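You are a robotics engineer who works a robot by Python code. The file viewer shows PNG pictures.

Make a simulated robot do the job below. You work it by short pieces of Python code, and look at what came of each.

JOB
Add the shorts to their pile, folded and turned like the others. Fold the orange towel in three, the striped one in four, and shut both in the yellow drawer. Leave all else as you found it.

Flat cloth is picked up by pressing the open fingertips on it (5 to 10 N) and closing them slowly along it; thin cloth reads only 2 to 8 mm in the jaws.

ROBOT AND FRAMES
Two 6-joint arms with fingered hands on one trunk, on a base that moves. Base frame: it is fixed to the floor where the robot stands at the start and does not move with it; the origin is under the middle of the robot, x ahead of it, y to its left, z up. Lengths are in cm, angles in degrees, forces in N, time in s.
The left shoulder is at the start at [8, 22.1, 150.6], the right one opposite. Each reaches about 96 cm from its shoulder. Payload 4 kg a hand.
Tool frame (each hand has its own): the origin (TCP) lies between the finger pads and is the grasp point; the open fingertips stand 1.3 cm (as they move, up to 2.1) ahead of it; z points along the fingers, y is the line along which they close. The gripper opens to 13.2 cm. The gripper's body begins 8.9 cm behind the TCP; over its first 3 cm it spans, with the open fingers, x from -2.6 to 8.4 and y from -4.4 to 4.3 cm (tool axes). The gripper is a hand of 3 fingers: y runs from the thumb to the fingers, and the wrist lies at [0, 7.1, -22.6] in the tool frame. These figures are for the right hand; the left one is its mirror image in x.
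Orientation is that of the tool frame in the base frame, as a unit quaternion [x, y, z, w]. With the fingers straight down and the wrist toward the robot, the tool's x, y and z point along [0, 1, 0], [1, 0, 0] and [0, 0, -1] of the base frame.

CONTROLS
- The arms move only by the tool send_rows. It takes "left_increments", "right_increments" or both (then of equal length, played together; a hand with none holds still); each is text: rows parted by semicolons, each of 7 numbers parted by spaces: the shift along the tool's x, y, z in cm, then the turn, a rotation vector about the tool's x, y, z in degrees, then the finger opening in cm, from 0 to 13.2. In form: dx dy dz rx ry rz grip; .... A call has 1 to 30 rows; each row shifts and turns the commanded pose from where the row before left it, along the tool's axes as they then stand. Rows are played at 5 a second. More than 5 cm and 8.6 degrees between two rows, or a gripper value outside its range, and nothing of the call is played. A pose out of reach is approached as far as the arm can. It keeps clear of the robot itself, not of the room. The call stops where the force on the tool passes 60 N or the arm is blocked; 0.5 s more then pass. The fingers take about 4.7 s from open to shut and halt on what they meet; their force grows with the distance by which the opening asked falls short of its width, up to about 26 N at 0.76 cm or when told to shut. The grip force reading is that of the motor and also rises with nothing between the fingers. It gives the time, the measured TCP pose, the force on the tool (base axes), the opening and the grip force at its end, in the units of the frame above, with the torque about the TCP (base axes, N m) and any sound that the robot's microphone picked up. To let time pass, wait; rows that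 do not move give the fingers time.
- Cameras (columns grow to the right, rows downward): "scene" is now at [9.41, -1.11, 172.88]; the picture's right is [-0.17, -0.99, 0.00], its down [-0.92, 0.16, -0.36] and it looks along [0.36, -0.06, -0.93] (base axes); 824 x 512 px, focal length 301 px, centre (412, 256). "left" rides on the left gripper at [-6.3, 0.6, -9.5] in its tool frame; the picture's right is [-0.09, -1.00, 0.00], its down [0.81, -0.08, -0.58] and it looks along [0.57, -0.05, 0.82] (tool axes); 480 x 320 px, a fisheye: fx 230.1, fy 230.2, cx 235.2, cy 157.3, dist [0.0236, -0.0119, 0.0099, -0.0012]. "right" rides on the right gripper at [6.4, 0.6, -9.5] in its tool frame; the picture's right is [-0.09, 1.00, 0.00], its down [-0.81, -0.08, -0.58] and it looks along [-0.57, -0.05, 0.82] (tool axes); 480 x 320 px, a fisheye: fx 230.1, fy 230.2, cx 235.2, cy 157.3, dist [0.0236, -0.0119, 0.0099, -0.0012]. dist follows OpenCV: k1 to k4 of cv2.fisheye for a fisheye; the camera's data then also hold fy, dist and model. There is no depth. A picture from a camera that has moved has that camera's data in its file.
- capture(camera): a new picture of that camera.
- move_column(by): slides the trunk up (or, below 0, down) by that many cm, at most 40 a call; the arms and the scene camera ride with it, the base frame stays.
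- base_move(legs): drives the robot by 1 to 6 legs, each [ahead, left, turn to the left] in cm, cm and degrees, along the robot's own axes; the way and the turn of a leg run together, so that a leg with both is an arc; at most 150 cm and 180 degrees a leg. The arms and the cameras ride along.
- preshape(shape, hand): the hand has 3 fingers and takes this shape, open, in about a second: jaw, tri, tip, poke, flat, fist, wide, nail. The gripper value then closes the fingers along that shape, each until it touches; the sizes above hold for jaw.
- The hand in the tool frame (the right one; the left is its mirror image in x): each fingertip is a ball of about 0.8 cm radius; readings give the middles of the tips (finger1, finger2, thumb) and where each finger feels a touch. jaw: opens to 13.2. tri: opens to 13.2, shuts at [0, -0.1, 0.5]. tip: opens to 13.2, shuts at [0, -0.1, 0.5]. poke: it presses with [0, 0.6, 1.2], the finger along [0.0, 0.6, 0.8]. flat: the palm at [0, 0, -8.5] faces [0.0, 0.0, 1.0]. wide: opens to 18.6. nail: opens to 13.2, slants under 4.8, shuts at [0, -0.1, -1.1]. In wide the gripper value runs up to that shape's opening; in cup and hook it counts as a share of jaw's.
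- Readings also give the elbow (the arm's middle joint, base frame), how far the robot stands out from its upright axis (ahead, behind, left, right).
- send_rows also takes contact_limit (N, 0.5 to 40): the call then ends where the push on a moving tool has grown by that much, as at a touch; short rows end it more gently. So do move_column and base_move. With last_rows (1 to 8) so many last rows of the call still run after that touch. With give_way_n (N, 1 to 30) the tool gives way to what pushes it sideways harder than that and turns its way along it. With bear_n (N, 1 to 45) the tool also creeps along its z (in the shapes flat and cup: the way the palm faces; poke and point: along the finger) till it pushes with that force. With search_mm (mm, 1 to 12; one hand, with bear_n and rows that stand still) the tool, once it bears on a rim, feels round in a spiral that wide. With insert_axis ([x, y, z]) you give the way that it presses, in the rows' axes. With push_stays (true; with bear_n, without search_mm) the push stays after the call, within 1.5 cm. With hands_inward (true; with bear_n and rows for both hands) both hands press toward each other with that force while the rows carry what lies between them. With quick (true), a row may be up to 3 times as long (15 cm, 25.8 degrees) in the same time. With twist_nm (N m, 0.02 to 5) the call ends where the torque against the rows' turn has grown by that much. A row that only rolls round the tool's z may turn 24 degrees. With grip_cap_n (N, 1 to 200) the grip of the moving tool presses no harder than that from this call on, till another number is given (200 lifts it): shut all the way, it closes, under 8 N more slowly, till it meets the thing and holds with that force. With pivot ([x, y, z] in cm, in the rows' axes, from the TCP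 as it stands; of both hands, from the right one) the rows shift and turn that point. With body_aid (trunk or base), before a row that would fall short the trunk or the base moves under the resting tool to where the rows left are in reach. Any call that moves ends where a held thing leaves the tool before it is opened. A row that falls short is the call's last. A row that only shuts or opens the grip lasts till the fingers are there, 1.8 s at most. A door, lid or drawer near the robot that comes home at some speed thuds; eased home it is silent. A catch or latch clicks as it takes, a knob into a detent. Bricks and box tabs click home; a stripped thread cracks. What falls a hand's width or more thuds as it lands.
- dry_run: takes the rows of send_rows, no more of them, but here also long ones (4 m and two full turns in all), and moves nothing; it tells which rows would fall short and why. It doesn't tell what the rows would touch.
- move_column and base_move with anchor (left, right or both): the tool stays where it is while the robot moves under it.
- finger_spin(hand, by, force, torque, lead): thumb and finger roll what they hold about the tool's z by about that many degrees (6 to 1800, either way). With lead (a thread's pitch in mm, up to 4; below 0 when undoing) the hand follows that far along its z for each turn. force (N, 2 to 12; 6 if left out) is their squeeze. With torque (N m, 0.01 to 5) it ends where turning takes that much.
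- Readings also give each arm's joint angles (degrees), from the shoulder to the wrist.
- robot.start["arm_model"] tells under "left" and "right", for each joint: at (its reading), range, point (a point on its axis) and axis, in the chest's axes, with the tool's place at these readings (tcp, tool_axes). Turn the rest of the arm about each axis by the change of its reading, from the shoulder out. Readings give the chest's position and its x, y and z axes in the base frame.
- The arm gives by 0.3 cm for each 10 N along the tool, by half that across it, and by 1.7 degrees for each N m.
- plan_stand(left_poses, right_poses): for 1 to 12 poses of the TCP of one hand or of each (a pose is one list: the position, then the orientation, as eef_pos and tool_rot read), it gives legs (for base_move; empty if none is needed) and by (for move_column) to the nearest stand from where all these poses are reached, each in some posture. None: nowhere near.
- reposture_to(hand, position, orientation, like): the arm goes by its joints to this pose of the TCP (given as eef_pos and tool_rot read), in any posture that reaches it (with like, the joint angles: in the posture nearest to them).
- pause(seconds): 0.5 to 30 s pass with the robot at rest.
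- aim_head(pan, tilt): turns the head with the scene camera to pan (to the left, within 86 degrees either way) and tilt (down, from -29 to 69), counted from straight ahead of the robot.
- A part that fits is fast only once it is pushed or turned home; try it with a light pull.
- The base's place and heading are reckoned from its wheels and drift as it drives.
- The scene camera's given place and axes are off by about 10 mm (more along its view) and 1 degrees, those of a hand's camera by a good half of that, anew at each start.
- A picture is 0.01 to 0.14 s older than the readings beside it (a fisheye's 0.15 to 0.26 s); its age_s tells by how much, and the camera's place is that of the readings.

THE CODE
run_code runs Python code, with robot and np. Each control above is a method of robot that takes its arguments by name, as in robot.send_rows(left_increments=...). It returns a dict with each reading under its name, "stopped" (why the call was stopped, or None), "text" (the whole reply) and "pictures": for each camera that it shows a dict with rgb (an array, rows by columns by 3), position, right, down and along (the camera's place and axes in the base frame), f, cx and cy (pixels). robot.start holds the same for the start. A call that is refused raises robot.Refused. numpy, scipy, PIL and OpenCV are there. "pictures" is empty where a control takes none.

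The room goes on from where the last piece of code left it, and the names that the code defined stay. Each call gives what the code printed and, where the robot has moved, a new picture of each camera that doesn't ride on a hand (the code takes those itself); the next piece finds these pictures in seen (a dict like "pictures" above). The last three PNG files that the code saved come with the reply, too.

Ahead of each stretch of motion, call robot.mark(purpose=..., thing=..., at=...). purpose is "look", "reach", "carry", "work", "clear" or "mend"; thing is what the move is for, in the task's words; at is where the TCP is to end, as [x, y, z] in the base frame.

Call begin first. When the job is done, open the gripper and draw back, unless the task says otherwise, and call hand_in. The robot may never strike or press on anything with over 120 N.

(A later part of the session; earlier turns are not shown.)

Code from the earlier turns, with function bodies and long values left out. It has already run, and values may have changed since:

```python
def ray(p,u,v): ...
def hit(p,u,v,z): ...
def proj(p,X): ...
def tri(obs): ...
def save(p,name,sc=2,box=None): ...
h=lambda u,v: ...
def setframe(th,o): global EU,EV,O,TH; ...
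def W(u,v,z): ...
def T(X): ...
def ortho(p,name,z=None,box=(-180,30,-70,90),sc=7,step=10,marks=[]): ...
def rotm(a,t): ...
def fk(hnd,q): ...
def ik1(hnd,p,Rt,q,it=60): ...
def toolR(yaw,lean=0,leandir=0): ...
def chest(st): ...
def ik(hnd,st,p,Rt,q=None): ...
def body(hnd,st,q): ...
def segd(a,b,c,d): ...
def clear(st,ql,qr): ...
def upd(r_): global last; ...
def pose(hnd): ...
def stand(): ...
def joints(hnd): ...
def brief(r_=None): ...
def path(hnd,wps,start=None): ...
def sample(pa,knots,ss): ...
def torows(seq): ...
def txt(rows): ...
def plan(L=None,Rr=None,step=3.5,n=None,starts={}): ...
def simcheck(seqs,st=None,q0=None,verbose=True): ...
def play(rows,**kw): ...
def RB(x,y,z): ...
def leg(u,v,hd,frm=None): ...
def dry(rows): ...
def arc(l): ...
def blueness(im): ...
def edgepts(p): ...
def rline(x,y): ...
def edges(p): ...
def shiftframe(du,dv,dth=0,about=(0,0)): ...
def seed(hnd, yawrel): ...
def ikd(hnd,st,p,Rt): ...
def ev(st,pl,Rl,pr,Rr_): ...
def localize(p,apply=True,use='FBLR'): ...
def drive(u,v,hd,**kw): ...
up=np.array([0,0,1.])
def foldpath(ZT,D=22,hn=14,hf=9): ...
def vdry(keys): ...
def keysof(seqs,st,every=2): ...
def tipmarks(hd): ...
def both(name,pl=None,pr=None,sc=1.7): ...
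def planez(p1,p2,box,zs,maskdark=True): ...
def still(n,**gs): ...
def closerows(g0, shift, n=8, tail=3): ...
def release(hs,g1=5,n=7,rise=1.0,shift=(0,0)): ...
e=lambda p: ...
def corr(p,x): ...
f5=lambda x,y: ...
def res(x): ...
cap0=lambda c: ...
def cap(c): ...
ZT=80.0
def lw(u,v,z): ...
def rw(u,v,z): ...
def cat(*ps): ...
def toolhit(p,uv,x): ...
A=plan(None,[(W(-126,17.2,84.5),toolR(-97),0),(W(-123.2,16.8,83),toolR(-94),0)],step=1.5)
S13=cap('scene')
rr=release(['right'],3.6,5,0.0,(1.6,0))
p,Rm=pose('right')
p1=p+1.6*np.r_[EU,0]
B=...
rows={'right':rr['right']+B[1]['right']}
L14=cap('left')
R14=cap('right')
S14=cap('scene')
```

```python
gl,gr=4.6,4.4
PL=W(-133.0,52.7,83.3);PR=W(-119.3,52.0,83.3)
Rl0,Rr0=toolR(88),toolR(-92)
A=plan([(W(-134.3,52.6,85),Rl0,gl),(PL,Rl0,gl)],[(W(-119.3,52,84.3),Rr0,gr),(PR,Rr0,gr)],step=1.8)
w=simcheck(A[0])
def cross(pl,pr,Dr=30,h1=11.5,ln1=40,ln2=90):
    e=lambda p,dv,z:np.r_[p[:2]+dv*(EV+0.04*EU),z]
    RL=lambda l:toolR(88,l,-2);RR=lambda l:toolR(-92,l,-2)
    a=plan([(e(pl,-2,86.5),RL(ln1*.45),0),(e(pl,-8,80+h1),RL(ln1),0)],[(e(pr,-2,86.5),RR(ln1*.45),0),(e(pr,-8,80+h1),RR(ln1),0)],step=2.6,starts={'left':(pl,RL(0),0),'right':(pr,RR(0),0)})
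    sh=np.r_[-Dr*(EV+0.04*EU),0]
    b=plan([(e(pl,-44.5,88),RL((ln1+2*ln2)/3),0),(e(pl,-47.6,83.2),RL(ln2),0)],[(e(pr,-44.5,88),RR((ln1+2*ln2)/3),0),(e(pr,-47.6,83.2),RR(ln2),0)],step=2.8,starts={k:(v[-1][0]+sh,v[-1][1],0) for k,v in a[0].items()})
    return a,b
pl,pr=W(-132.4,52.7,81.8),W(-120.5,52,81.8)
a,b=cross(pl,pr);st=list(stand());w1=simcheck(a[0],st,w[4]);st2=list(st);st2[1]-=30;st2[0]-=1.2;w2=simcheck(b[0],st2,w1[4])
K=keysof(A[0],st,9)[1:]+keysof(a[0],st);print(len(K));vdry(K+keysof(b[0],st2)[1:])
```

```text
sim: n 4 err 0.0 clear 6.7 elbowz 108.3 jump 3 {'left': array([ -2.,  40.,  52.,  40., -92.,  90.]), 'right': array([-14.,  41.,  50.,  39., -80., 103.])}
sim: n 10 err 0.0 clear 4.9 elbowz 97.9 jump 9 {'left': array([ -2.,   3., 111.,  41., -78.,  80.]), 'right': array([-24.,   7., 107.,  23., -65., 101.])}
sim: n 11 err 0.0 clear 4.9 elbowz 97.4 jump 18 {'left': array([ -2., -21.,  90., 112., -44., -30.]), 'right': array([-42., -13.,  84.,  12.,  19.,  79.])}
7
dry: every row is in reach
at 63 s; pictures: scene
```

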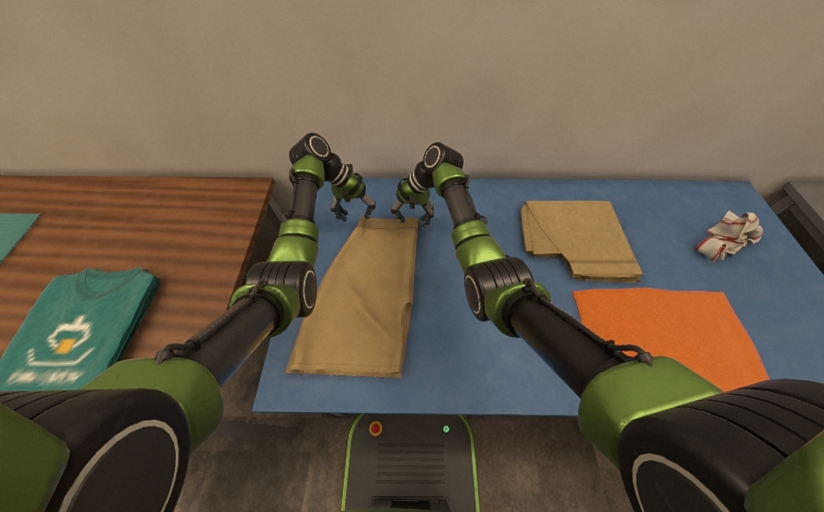

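```python
def cross(pl,pr,Dr=36,h1=11,ln1=40,ln2=85,d1=5):
    e=lambda p,dv,z:np.r_[p[:2]+dv*(EV+0.04*EU),z]
    RL=lambda l:toolR(88,l,-2);RR=lambda l:toolR(-92,l,-2)
    a=plan([(e(pl,-1.3,86),RL(ln1*.45),0),(e(pl,-d1,80+h1),RL(ln1),0)],[(e(pr,-1.3,86),RR(ln1*.45),0),(e(pr,-d1,80+h1),RR(ln1),0)],step=2.6,starts={'left':(pl,RL(0),0),'right':(pr,RR(0),0)})
    sh=np.r_[-Dr*(EV+0.04*EU),0]
    b=plan([(e(pl,-45.3,87.5),RL((ln1+2*ln2)/3),0),(e(pl,-47.6,83.2),RL(ln2),0)],[(e(pr,-45.3,87.5),RR((ln1+2*ln2)/3),0),(e(pr,-47.6,83.2),RR(ln2),0)],step=2.8,starts={k:(v[-1][0]+sh,v[-1][1],0) for k,v in a[0].items()})
    return a,b
a,b=cross(pl,pr);w1=simcheck(a[0],st,w[4]);st2=list(st);st2[1]-=36;st2[0]-=1.4;w2=simcheck(b[0],st2,w1[4])
robot.mark(purpose='reach',thing='the waistband of the shorts',at=list(PR-1.4*up))
play(A[1]);play(still(8,left=gl,right=gr),bear_n=6);brief();both('a.png')
```

```text
sim: n 10 err 0.0 clear 4.9 elbowz 98.5 jump 9 {'left': array([ -2.,   8., 105.,  41., -77.,  79.]), 'right': array([-22.,  10., 102.,  25., -64.,  98.])}
sim: n 10 err 0.0 clear 4.9 elbowz 97.4 jump 77 {'left': array([ -2., -13.,  88., 102., -41., -15.]), 'right': array([-34.,  -8.,  83., 159., -11., -66.])}
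t 66.1 stopped None stand [-119.4  -16.     0.3  135.1]
  left [-133.     52.66   81.93] F [0.7 0.3 5.4] grip 4.62 0.1 tips [[-1.12, 3.14, 0.47], [1.21, 3.12, 0.49], [0.05, -3.28, 0.38]] q [ -2.  40.  50.  40. -90.  89.]
  right [-119.27   52.02   81.84] F [ 0.6 -0.8  4.1] grip 4.37 0.1 tips [[1.21, 2.98, 0.69], [-1.15, 3.02, 0.51], [0.03, -3.07, 0.42]] q [-14.  41.  47.  39. -79. 101.]
  > left joints allow a turn about the tool's z of: [30.0, -70.0]
  > right joints allow a turn about the tool's z of: [60.0, -20.0]
at 66 s; pictures: scene, a.png
```

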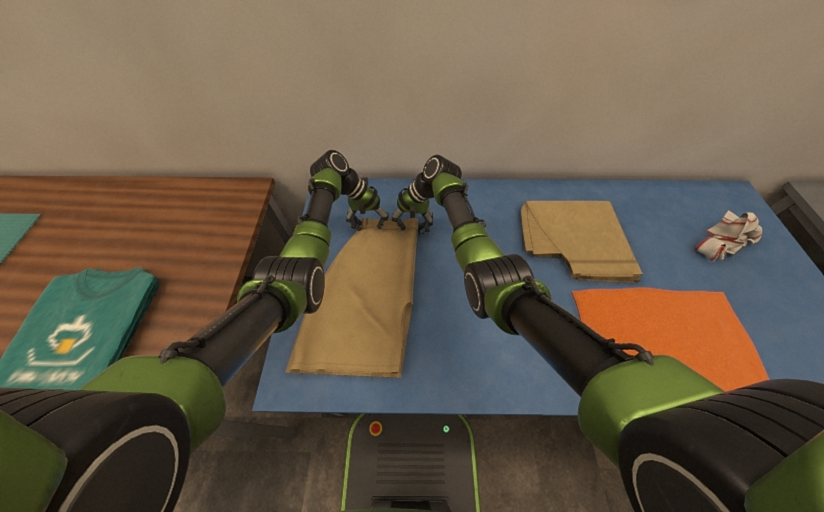

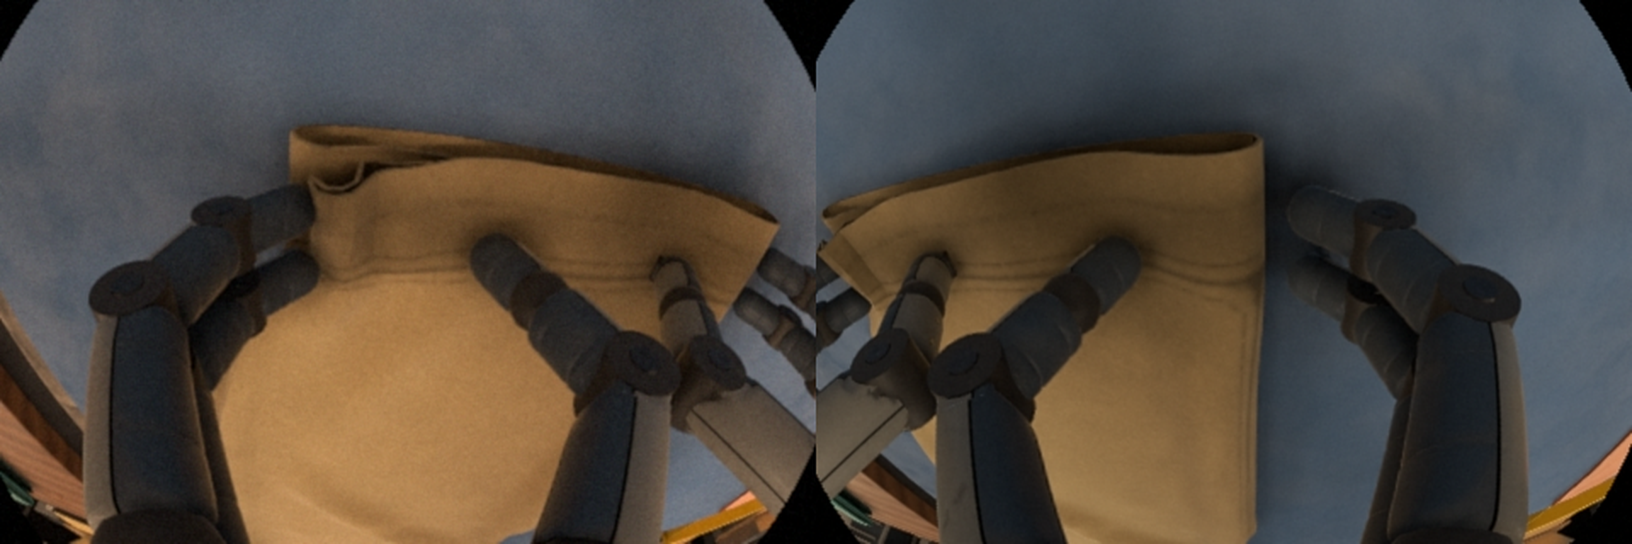

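```python
t=[np.r_[0,0,0.13,2.2,0,0,gl]]*2+[np.r_[np.zeros(6),gl]]
t2=[np.r_[0,0,0.08,1.3,0,0,gr]]*2+[np.r_[np.zeros(6),gr]]
robot.mark(purpose='work',thing='the waistband of the shorts',at=list(W(-120.4,52,81.7)))
play({'left':t+closerows(gl,-0.7,n=9),'right':t2+closerows(gr,-1.0,n=9)},bear_n=6.5);brief();both('a.png')
```

```text
t 69.2 stopped None stand [-119.3  -16.1    0.3  135.1]
  left [-131.85   52.65   81.53] F [ 9.8 -1.1  7.4] grip 1.56 25.9 tips [[-1.2, 0.51, 0.06], [1.18, 0.6, 0.02], [-0.11, -1.31, 0.23]] q [ -1.  40.  47.  45. -89.  87.]
  right [-120.56   52.03   81.55] F [-7.7 -1.4  7.7] grip 1.84 25.7 tips [[1.25, 0.62, 0.06], [-1.19, 0.59, 0.1], [0.04, -1.37, 0.03]] q [-14.  42.  45.  42. -77.  99.]
  > left joints allow a turn about the tool's z of: [30.0, -70.0]
  > right joints allow a turn about the tool's z of: [60.0, -20.0]
at 69 s; pictures: scene, a.png
```

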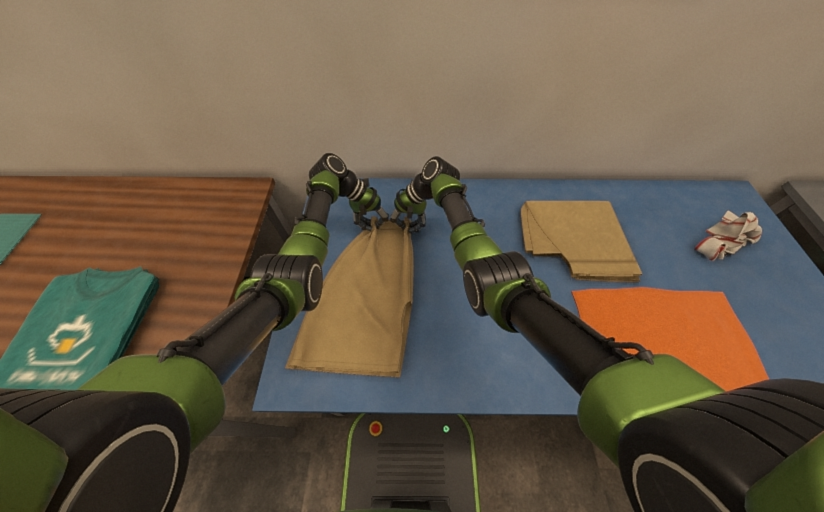

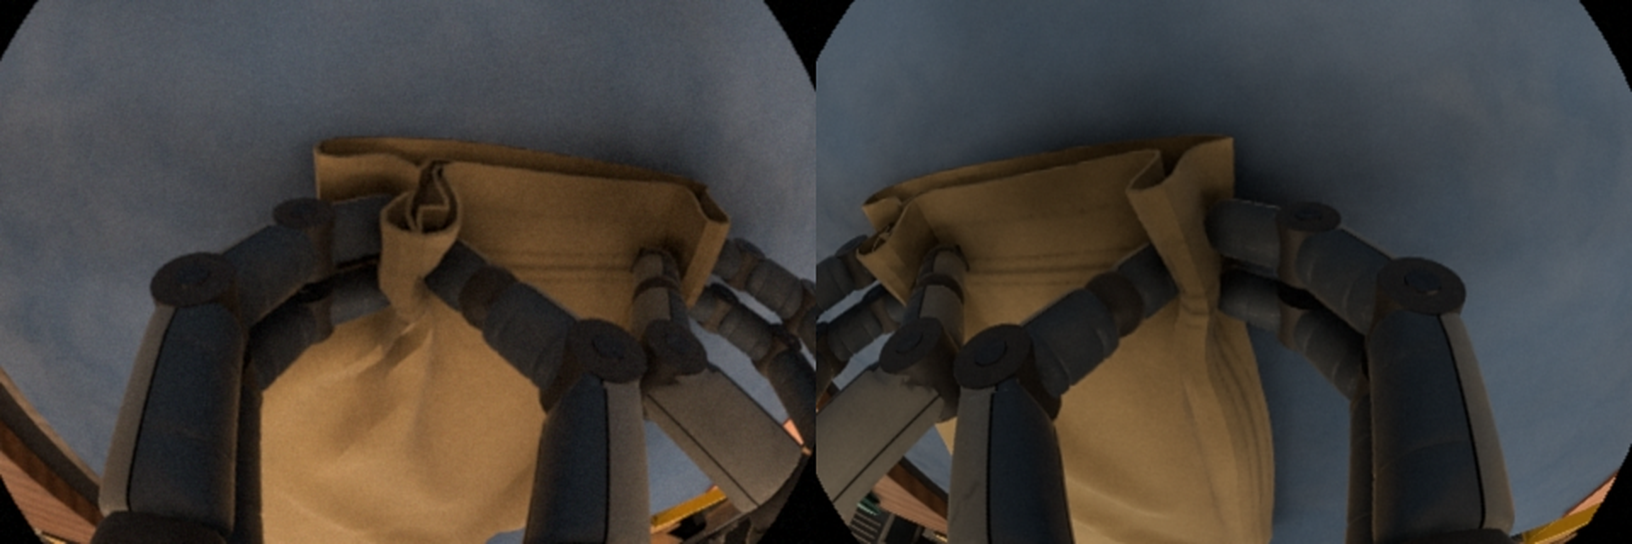

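```python
L15=cap('left');R15=cap('right')
save(L15,'a.png',7,(160,65,330,200));save(R15,'b.png',7,(130,65,300,200));save(cap('scene'),'c.png',10,(335,190,440,270))
```

```text
at 69 s; pictures: a.png, b.png, c.png
```

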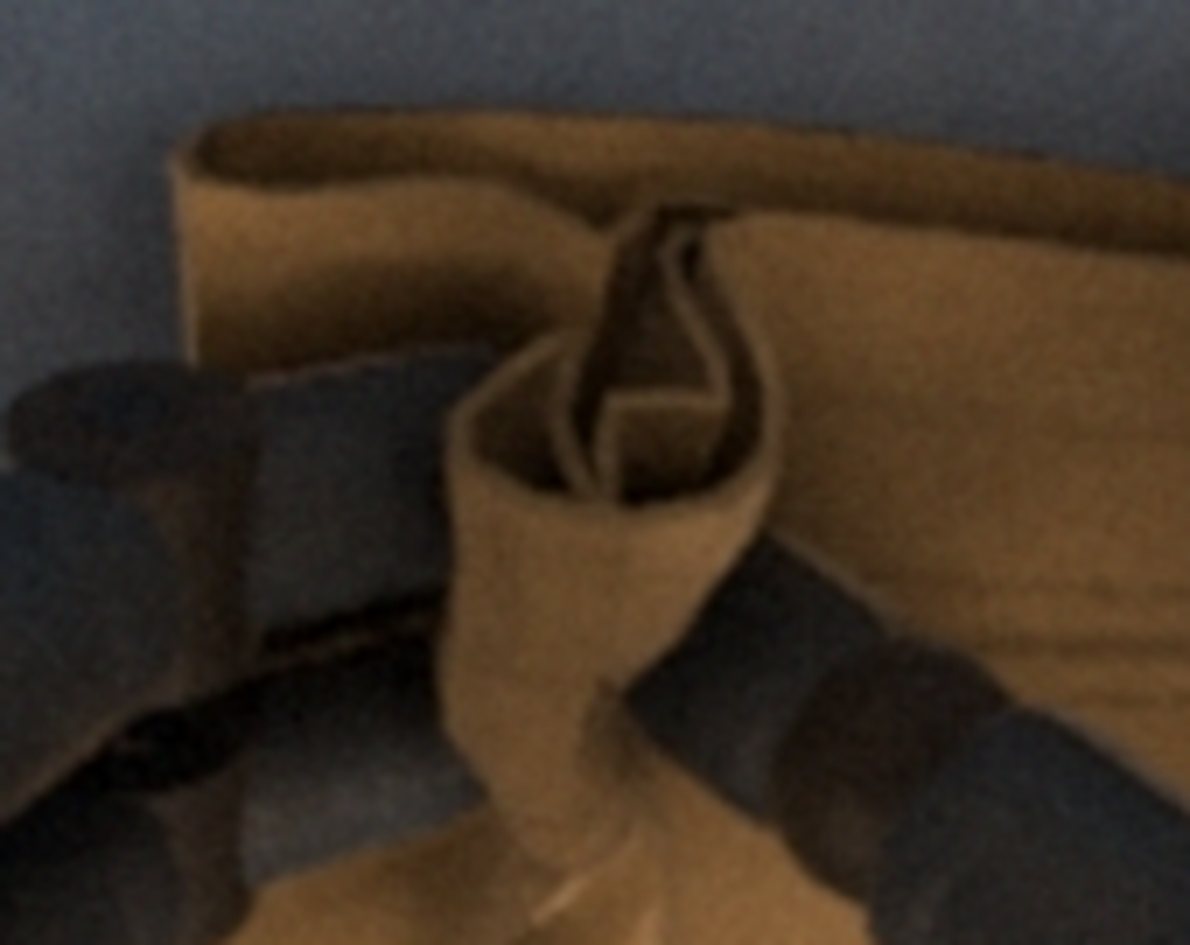

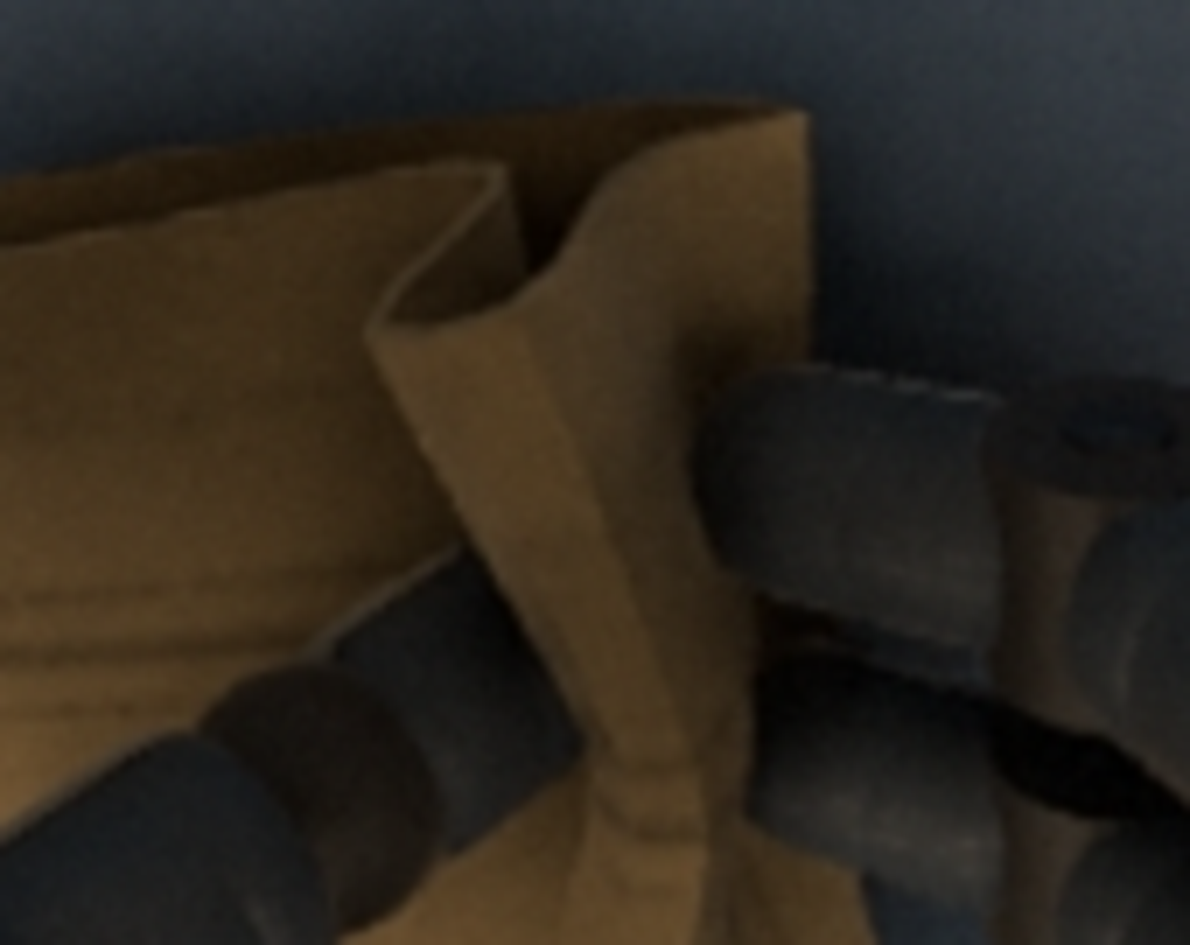

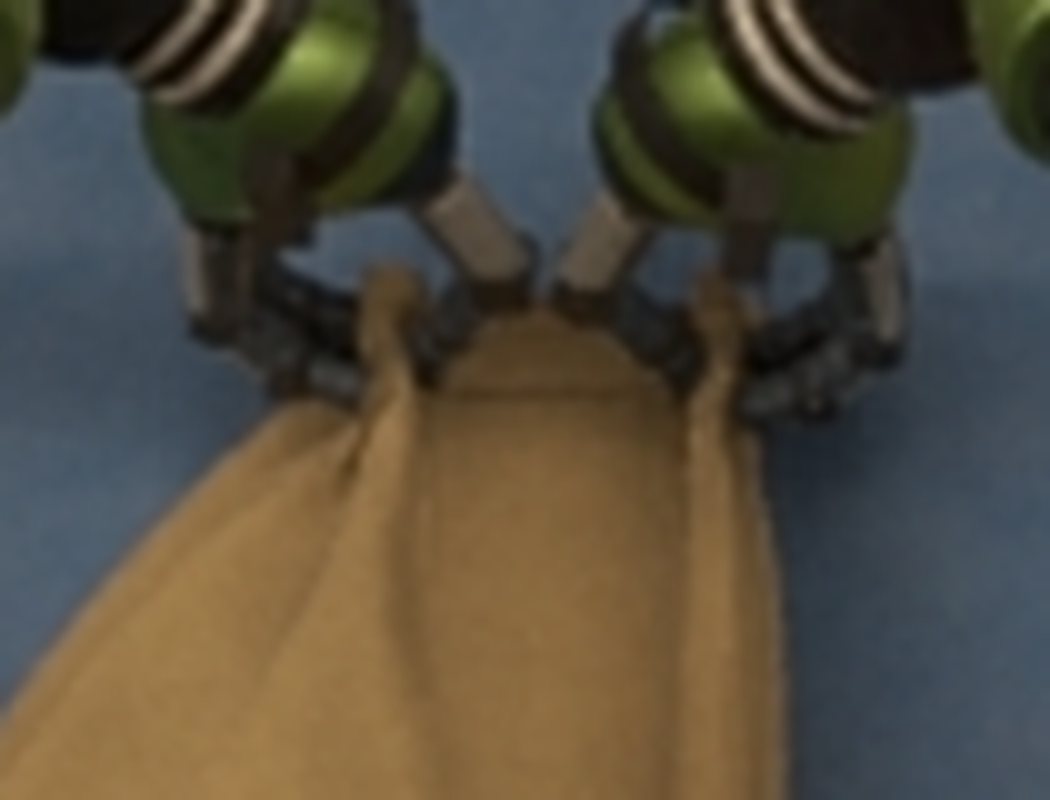

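```python
pl,Rl0=pose('left');pr,Rr0=pose('right')
EV2=np.r_[EV+0.04*EU,0];EV2/=np.linalg.norm(EV2);EU2=np.cross(EV2,up)
def leanR(Rm,l,rx=0): return rotm(EU2,np.radians(l))@Rm@rotm([1,0,0],np.radians(rx))
print(leanR(Rl0,40)[:,2]@EV2)
def e(p,dv,z,du=0): q=p+dv*EV2+du*EU2;q[2]=z;return q
a=plan([(e(pl,-1.3,86,.25),leanR(Rl0,18,5),0),(e(pl,-5,91,.25),leanR(Rl0,40,5),0)],[(e(pr,-1.3,86,-.25),leanR(Rr0,18,8),0),(e(pr,-5,91,-.25),leanR(Rr0,40,12),0)],step=2.6)
w1=simcheck(a[0])
for ln2 in(75,85):
  for Dr in(30,36):
    b=plan([(e(pl,-45.3,87.5,.25),leanR(Rl0,(40+2*ln2)/3,5),0),(e(pl,-47.6,83.2,.25),leanR(Rl0,ln2,5),0)],[(e(pr,-45.3,87.5,-.25),leanR(Rr0,(40+2*ln2)/3,12),0),(e(pr,-47.6,83.2,-.25),leanR(Rr0,ln2,12),0)],step=2.6,starts={k:(v[-1][0]-Dr*EV2,v[-1][1],0) for k,v in a[0].items()})
    st2=list(stand());st2[1]-=Dr;st2[0]-=.04*Dr;simcheck(b[0],st2,w1[4])
vdry(keysof(a[0],stand())[1:]+keysof(b[0],st2,1)[1:])
```

```text
0.6426061287805171
sim: n 10 err 0.0 clear 3.7 elbowz 98.7 jump 8 {'left': array([  2.,   9., 101.,  54., -81.,  72.]), 'right': array([-15.,  10.,  99.,  47., -66.,  83.])}
sim: n 9 err 0.0 clear 3.8 elbowz 97.4 jump 16 {'left': array([  6., -20.,  99.,  86., -58.,   5.]), 'right': array([-28., -16.,  97.,  89., -25.,   8.])}
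sim: n 9 err 0.0 clear 3.8 elbowz 97.4 jump 14 {'left': array([  4., -11.,  92.,  85., -57.,   7.]), 'right': array([-22.,  -9.,  90.,  87., -31.,  10.])}
sim: n 11 err 0.0 clear 3.8 elbowz 97.4 jump 21 {'left': array([  6., -19.,  92.,  97., -59., -14.]), 'right': array([-29., -16.,  90., 115., -26., -26.])}
sim: n 11 err 0.0 clear 3.8 elbowz 97.4 jump 18 {'left': array([  4., -10.,  85.,  96., -57., -12.]), 'right': array([-23.,  -8.,  83., 108., -31., -20.])}
dry: every row is in reach
at 69 s; pictures: scene
```

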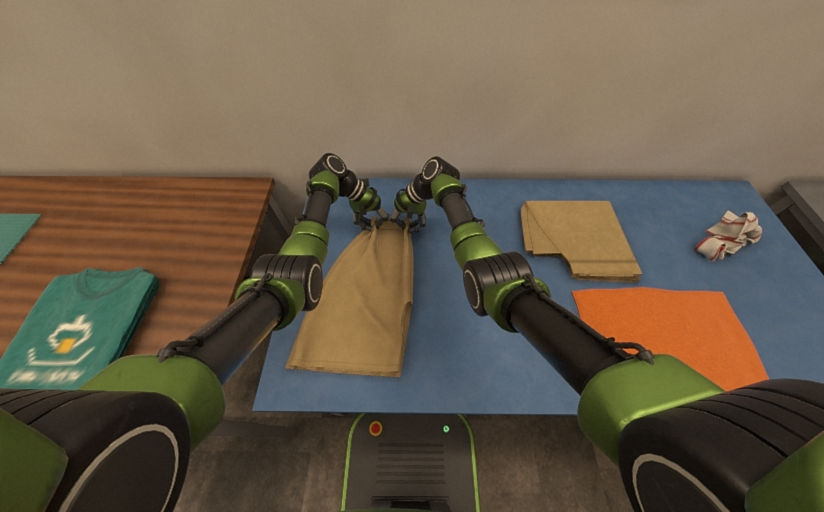

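```python
robot.mark(purpose='work',thing='the waistband of the shorts',at=list(a[0]['right'][-1][0]))
play(a[1]);brief();both('a.png');save(cap('scene'),'b.png',6,(270,150,470,390))
```

```text
t 71.8 stopped None stand [-119.4  -16.1    0.3  135.1]
  left [-131.99   47.6    90.63] F [3.8 0.6 0.4] grip 1.31 25.7 tips [[-1.16, 0.62, 0.17], [1.17, 0.66, 0.27], [0.02, -1.13, 0.23]] q [  2.   9. 102.  53. -81.  72.]
  right [-120.89   46.99   90.52] F [-3.  -0.4 -1.3] grip 1.43 25.8 tips [[1.16, 0.62, 0.23], [-1.16, 0.65, 0.16], [0.07, -1.21, 0.12]] q [-15.   9. 100.  47. -65.  83.]
  > left joints allow a turn about the tool's z of: [80.0, -80.0]
  > right joints allow a turn about the tool's z of: [60.0, -280.0]
at 72 s; pictures: scene, a.png, b.png
```

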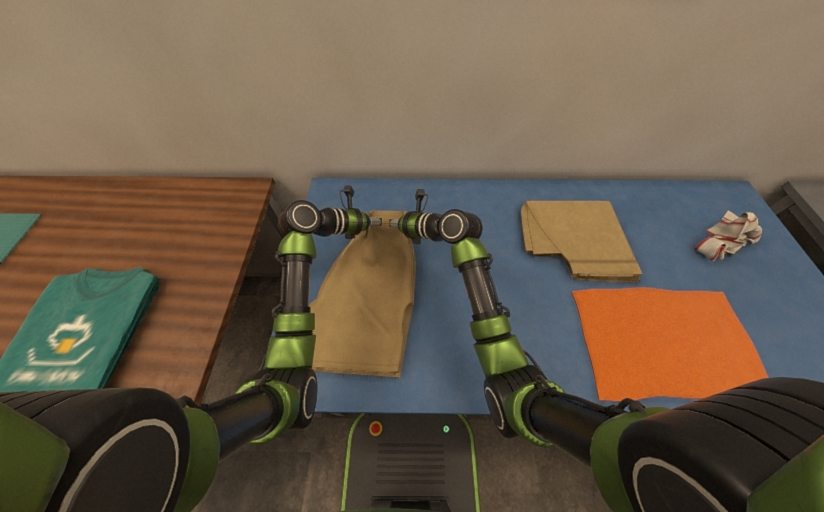

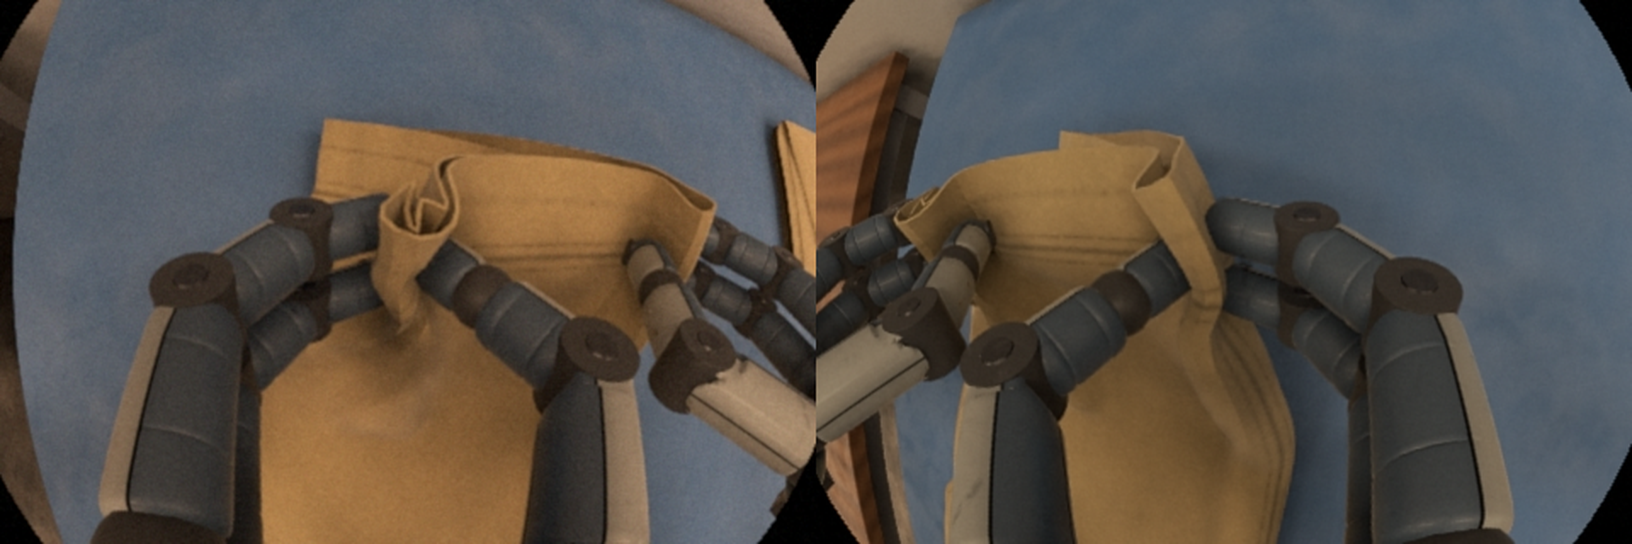

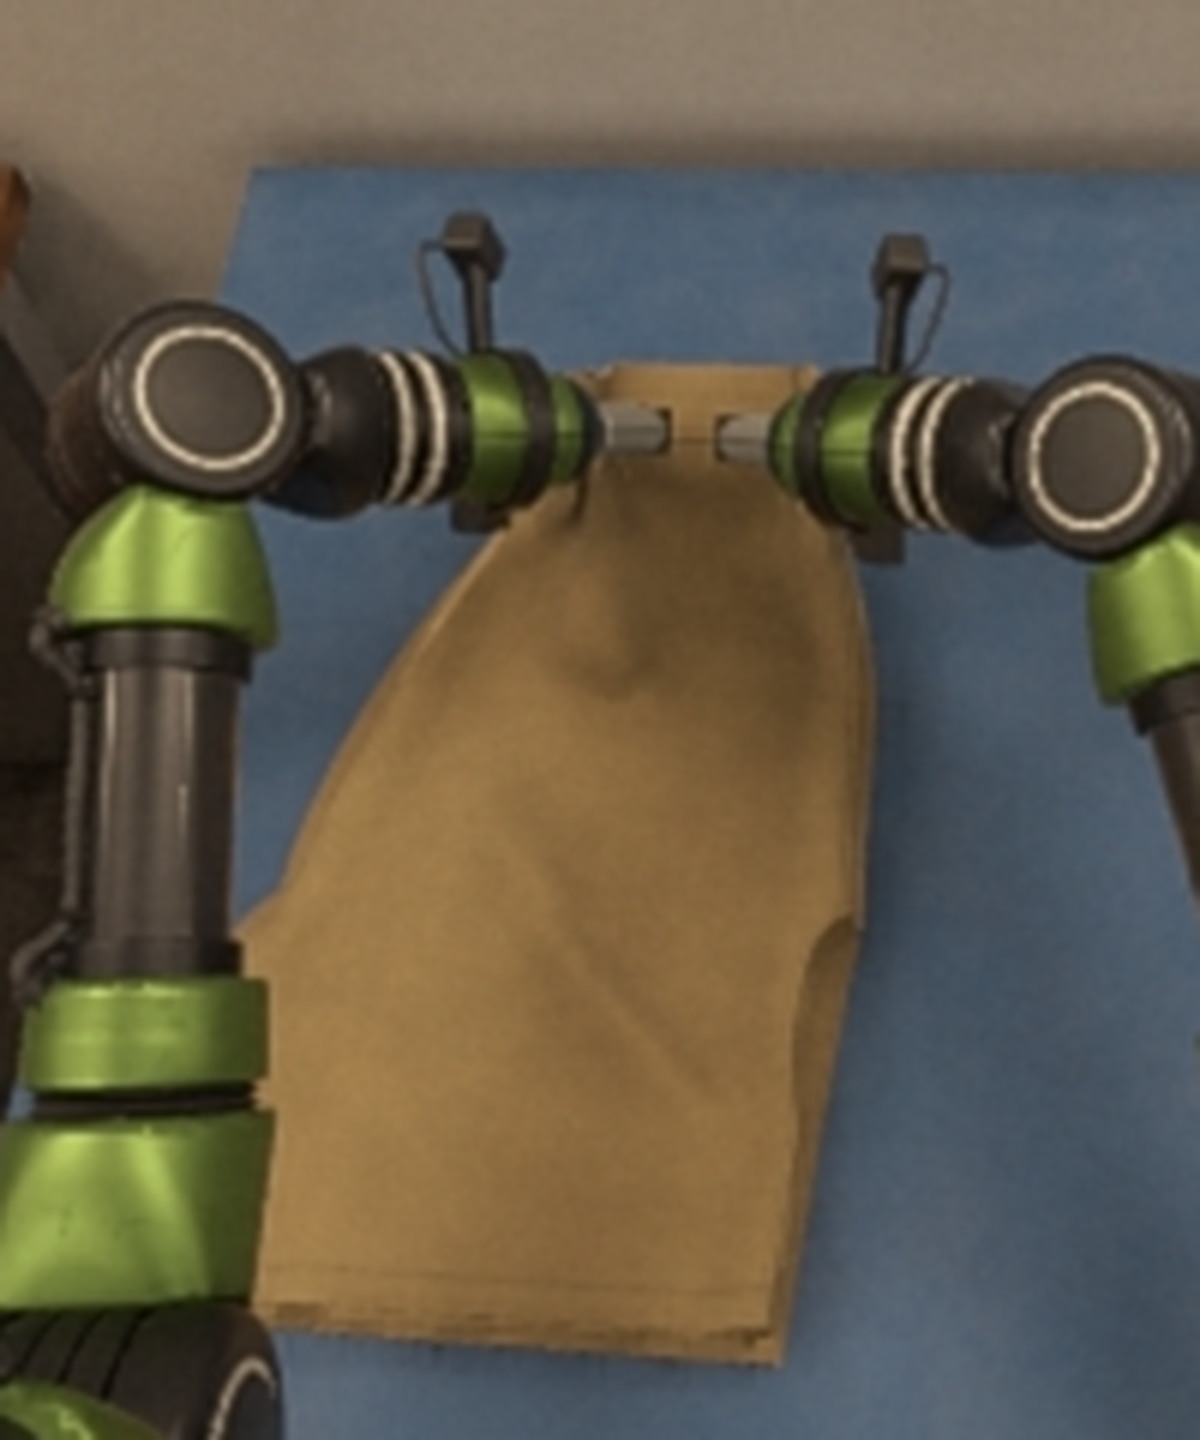

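```python
L16=cap('left');R16=cap('right')
q=lambda x,y:(x/1.7-.5,y/1.7-.5)
X,er=tri([(L16,*q(325,120)),(R16,*q(1060-816,131))]);print(T(X).round(1),er)
for z in(80.5,82,84,86,88): print(z,T(hit(L16,*q(325,120),z)).round(1),T(hit(L16,*q(314,192),z)).round(1),T(hit(R16,*q(244,131),z)).round(1))
save(L16,'a.png',4,(140,50,450,320));save(R16,'b.png',4,(30,50,340,320))
```

```text
[-133.9   55.9   82.3] [array([0. , 0.7]), array([-0. , -0.6])]
80.5 [-133.9   56.8   80.5] [-134.7   52.4   80.5] [-135.4   56.7   80.5]
82 [-133.9   56.1   82. ] [-134.6   52.    82. ] [-134.2   55.9   82. ]
84 [-134.    55.1   84. ] [-134.6   51.4   84. ] [-132.5   54.9   84. ]
86 [-134.    54.1   86. ] [-134.6   50.9   86. ] [-130.9   53.9   86. ]
88 [-134.    53.2   88. ] [-134.5   50.3   88. ] [-129.2   52.8   88. ]
at 72 s; pictures: a.png, b.png
```

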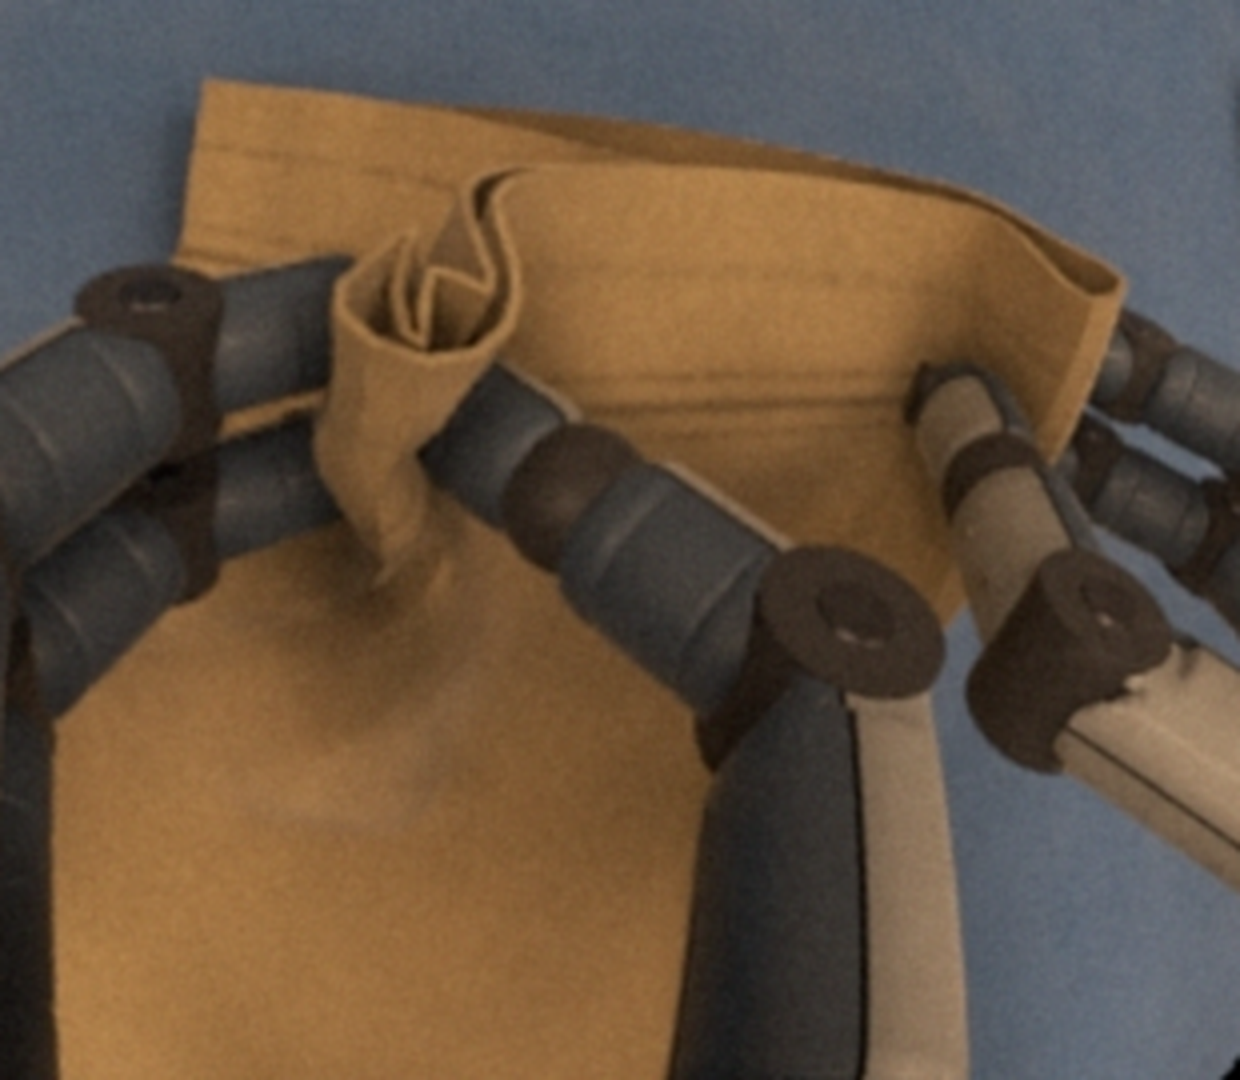

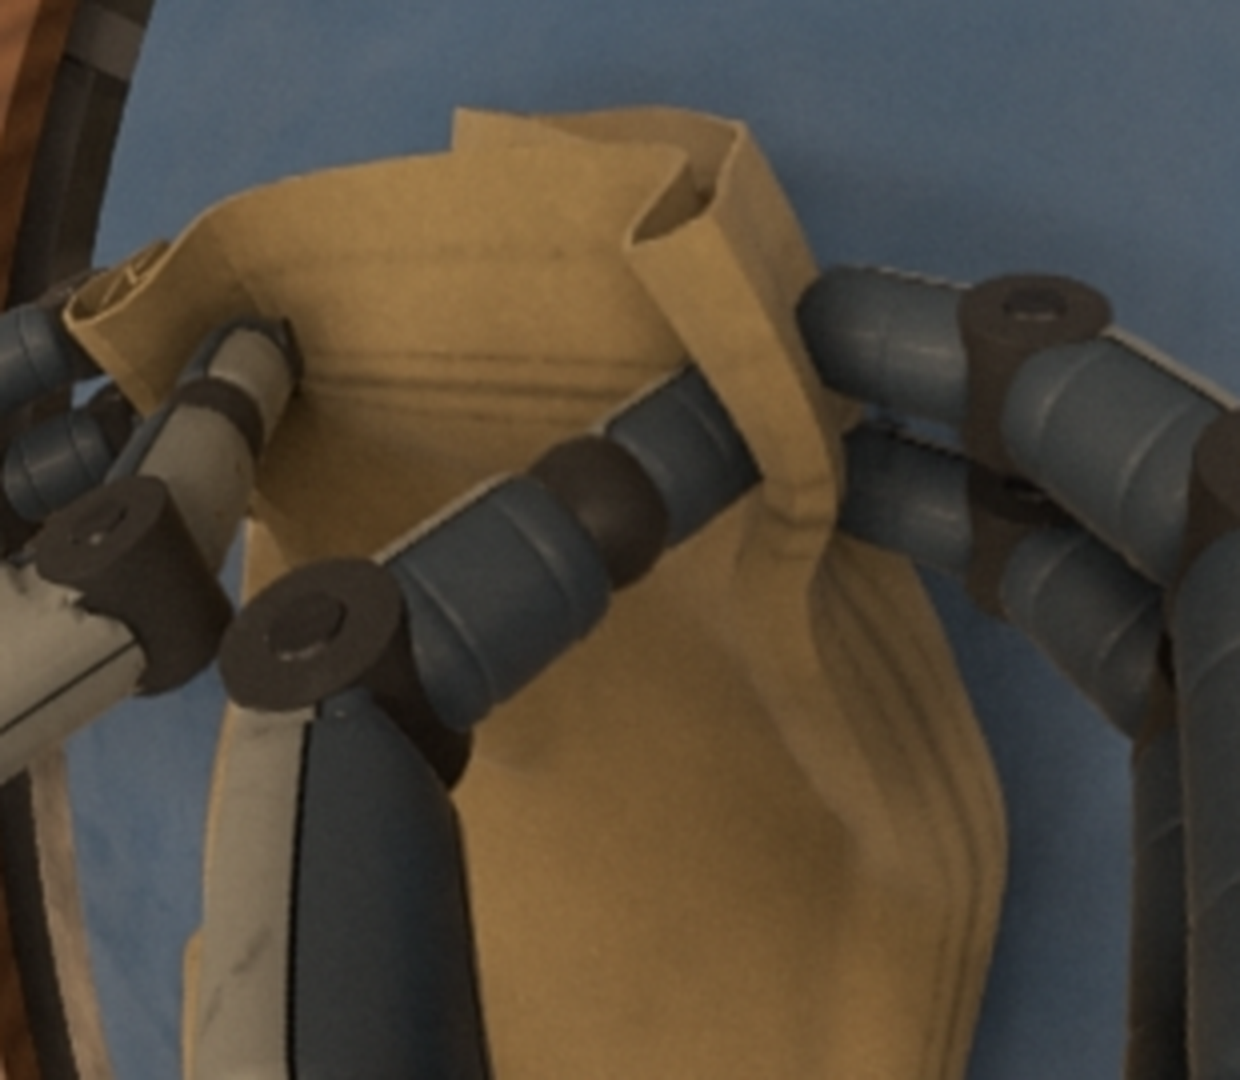

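```python
Dr=28
su,sv,sh,_=stand()
robot.mark(purpose='work',thing='the waistband of the shorts',at=list(pose('right')[0]-Dr*EV2))
drive(su-0.04*Dr,sv-Dr,sh);brief();both('a.png');S17=cap('scene');save(S17,'b.png',6,(290,140,490,340));localize(S17,apply=False)
```

```text
t 74.5 stopped None stand [-120.7  -43.7   -0.1  135.1]
  left [-132.84   20.02   90.61] F [3.5 0.6 0.1] grip 1.31 25.1 tips [[-1.16, 0.62, 0.17], [1.17, 0.66, 0.27], [0.02, -1.13, 0.23]] q [  2.   9. 102.  53. -81.  72.]
  right [-121.78   19.35   90.48] F [-3.1 -0.4 -0.7] grip 1.43 26.0 tips [[1.16, 0.62, 0.23], [-1.16, 0.65, 0.16], [0.07, -1.21, 0.12]] q [-15.   9. 100.  47. -65.  83.]
F angle 0.03 at -79: 0.31 n 63 span 138.0
B angle 0.14 at -80: 75.12 n 71 span 140.0
L angle -1.02 at 53: -156.54 n 22 span 31.5
R angle 0.21 at 39: -0.14 n 41 span 60.0
correction du -0.13 dv 0.21 dth 0.08
at 75 s; pictures: scene, a.png, b.png
```

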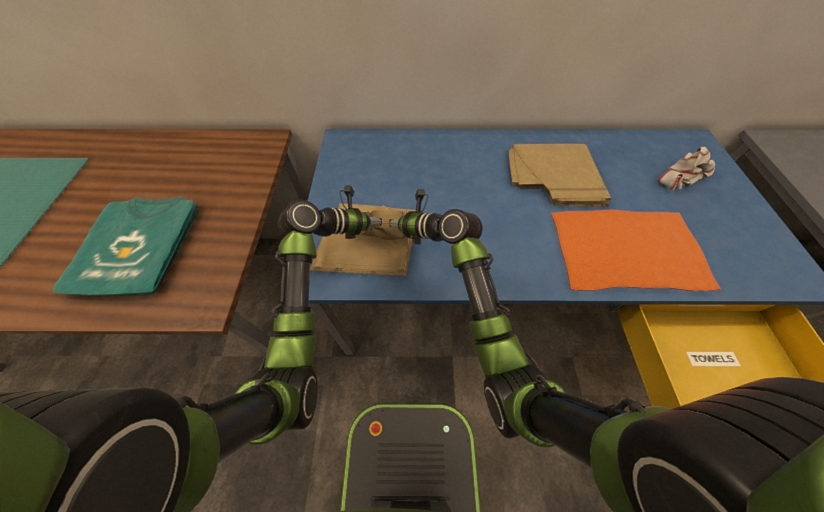

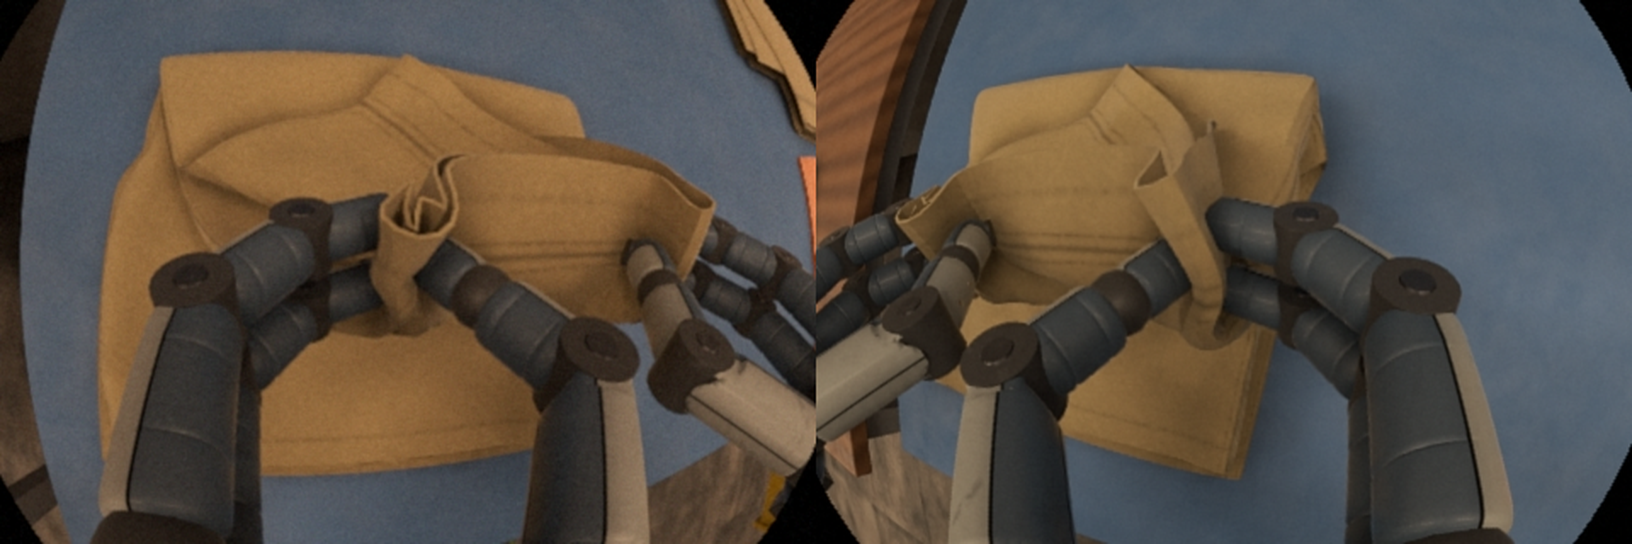

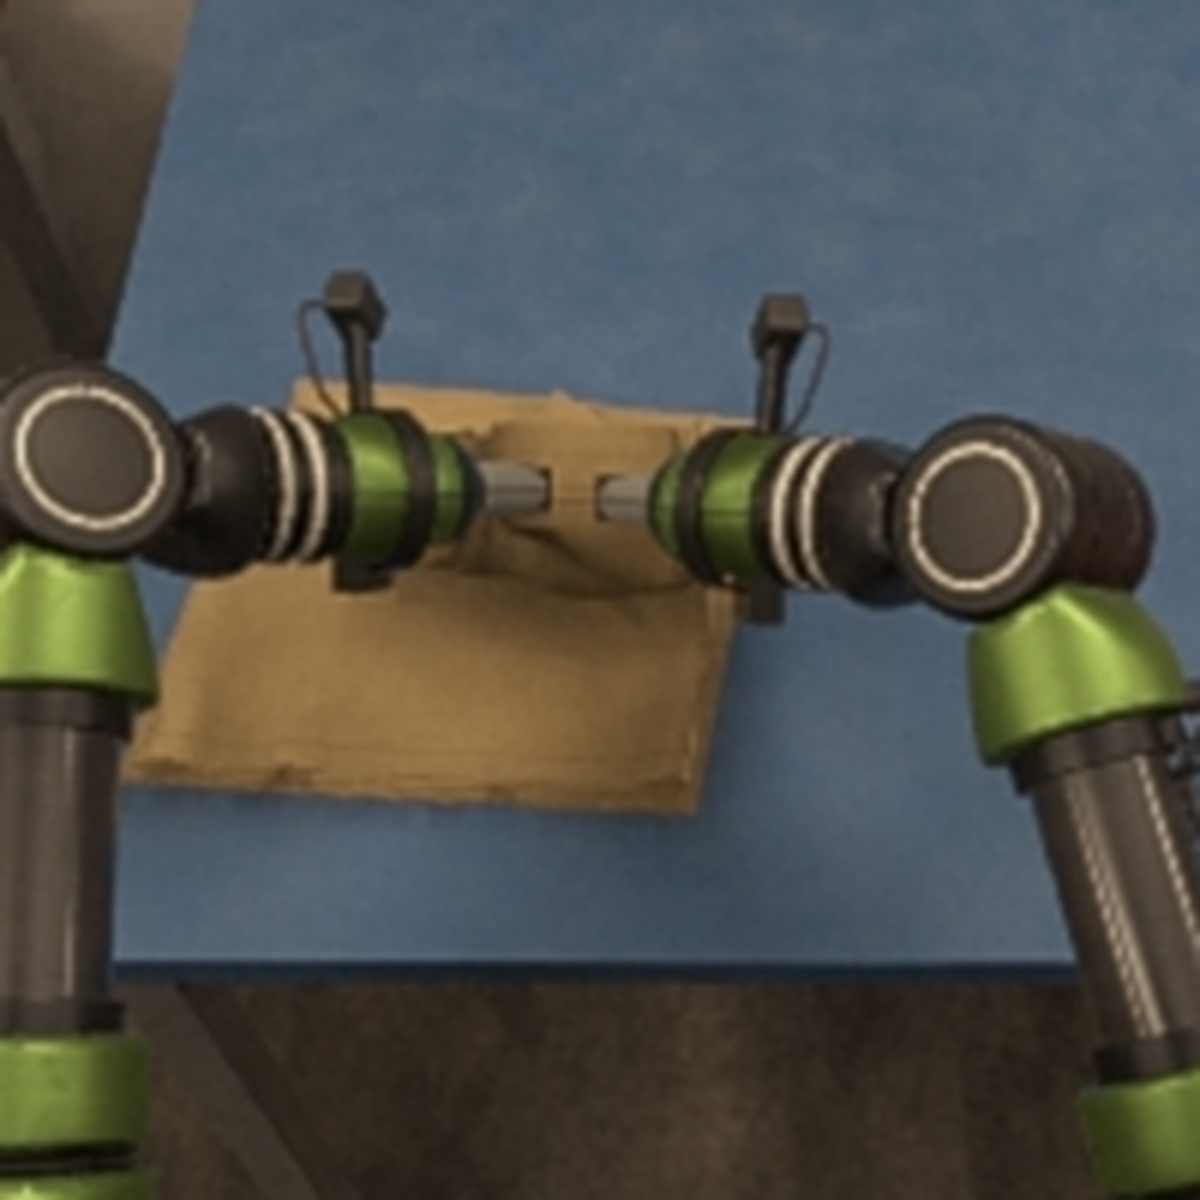

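```python
localize(S17)
p1,_=pose('left');p2,_=pose('right')
ln2=82
tl=W(-133.6,5.3,83.4);tr=W(-122.5,4.6,83.4)
b=plan([(W(-133.3,11,89),leanR(Rl0,66,5),0),(tl,leanR(Rl0,ln2,5),0)],[(W(-122.2,10.3,89),leanR(Rr0,66,12),0),(tr,leanR(Rr0,ln2,12),0)],step=2.2)
simcheck(b[0]);dry(b[1])
```

```text
F angle 0.03 at -79: 0.31 n 63 span 138.0
B angle 0.14 at -80: 75.12 n 71 span 140.0
L angle -1.02 at 53: -156.54 n 22 span 31.5
R angle 0.21 at 39: -0.14 n 41 span 60.0
correction du -0.13 dv 0.21 dth 0.08
stand [-120.7  -43.9   -0.2  135.1]
sim: n 12 err 0.0 clear 4.1 elbowz 97.4 jump 19 {'left': array([  7., -22.,  97.,  94., -59.,  -9.]), 'right': array([-31., -19.,  94., 110., -24., -18.])}
dry: every row is in reach
at 75 s; pictures: scene
```

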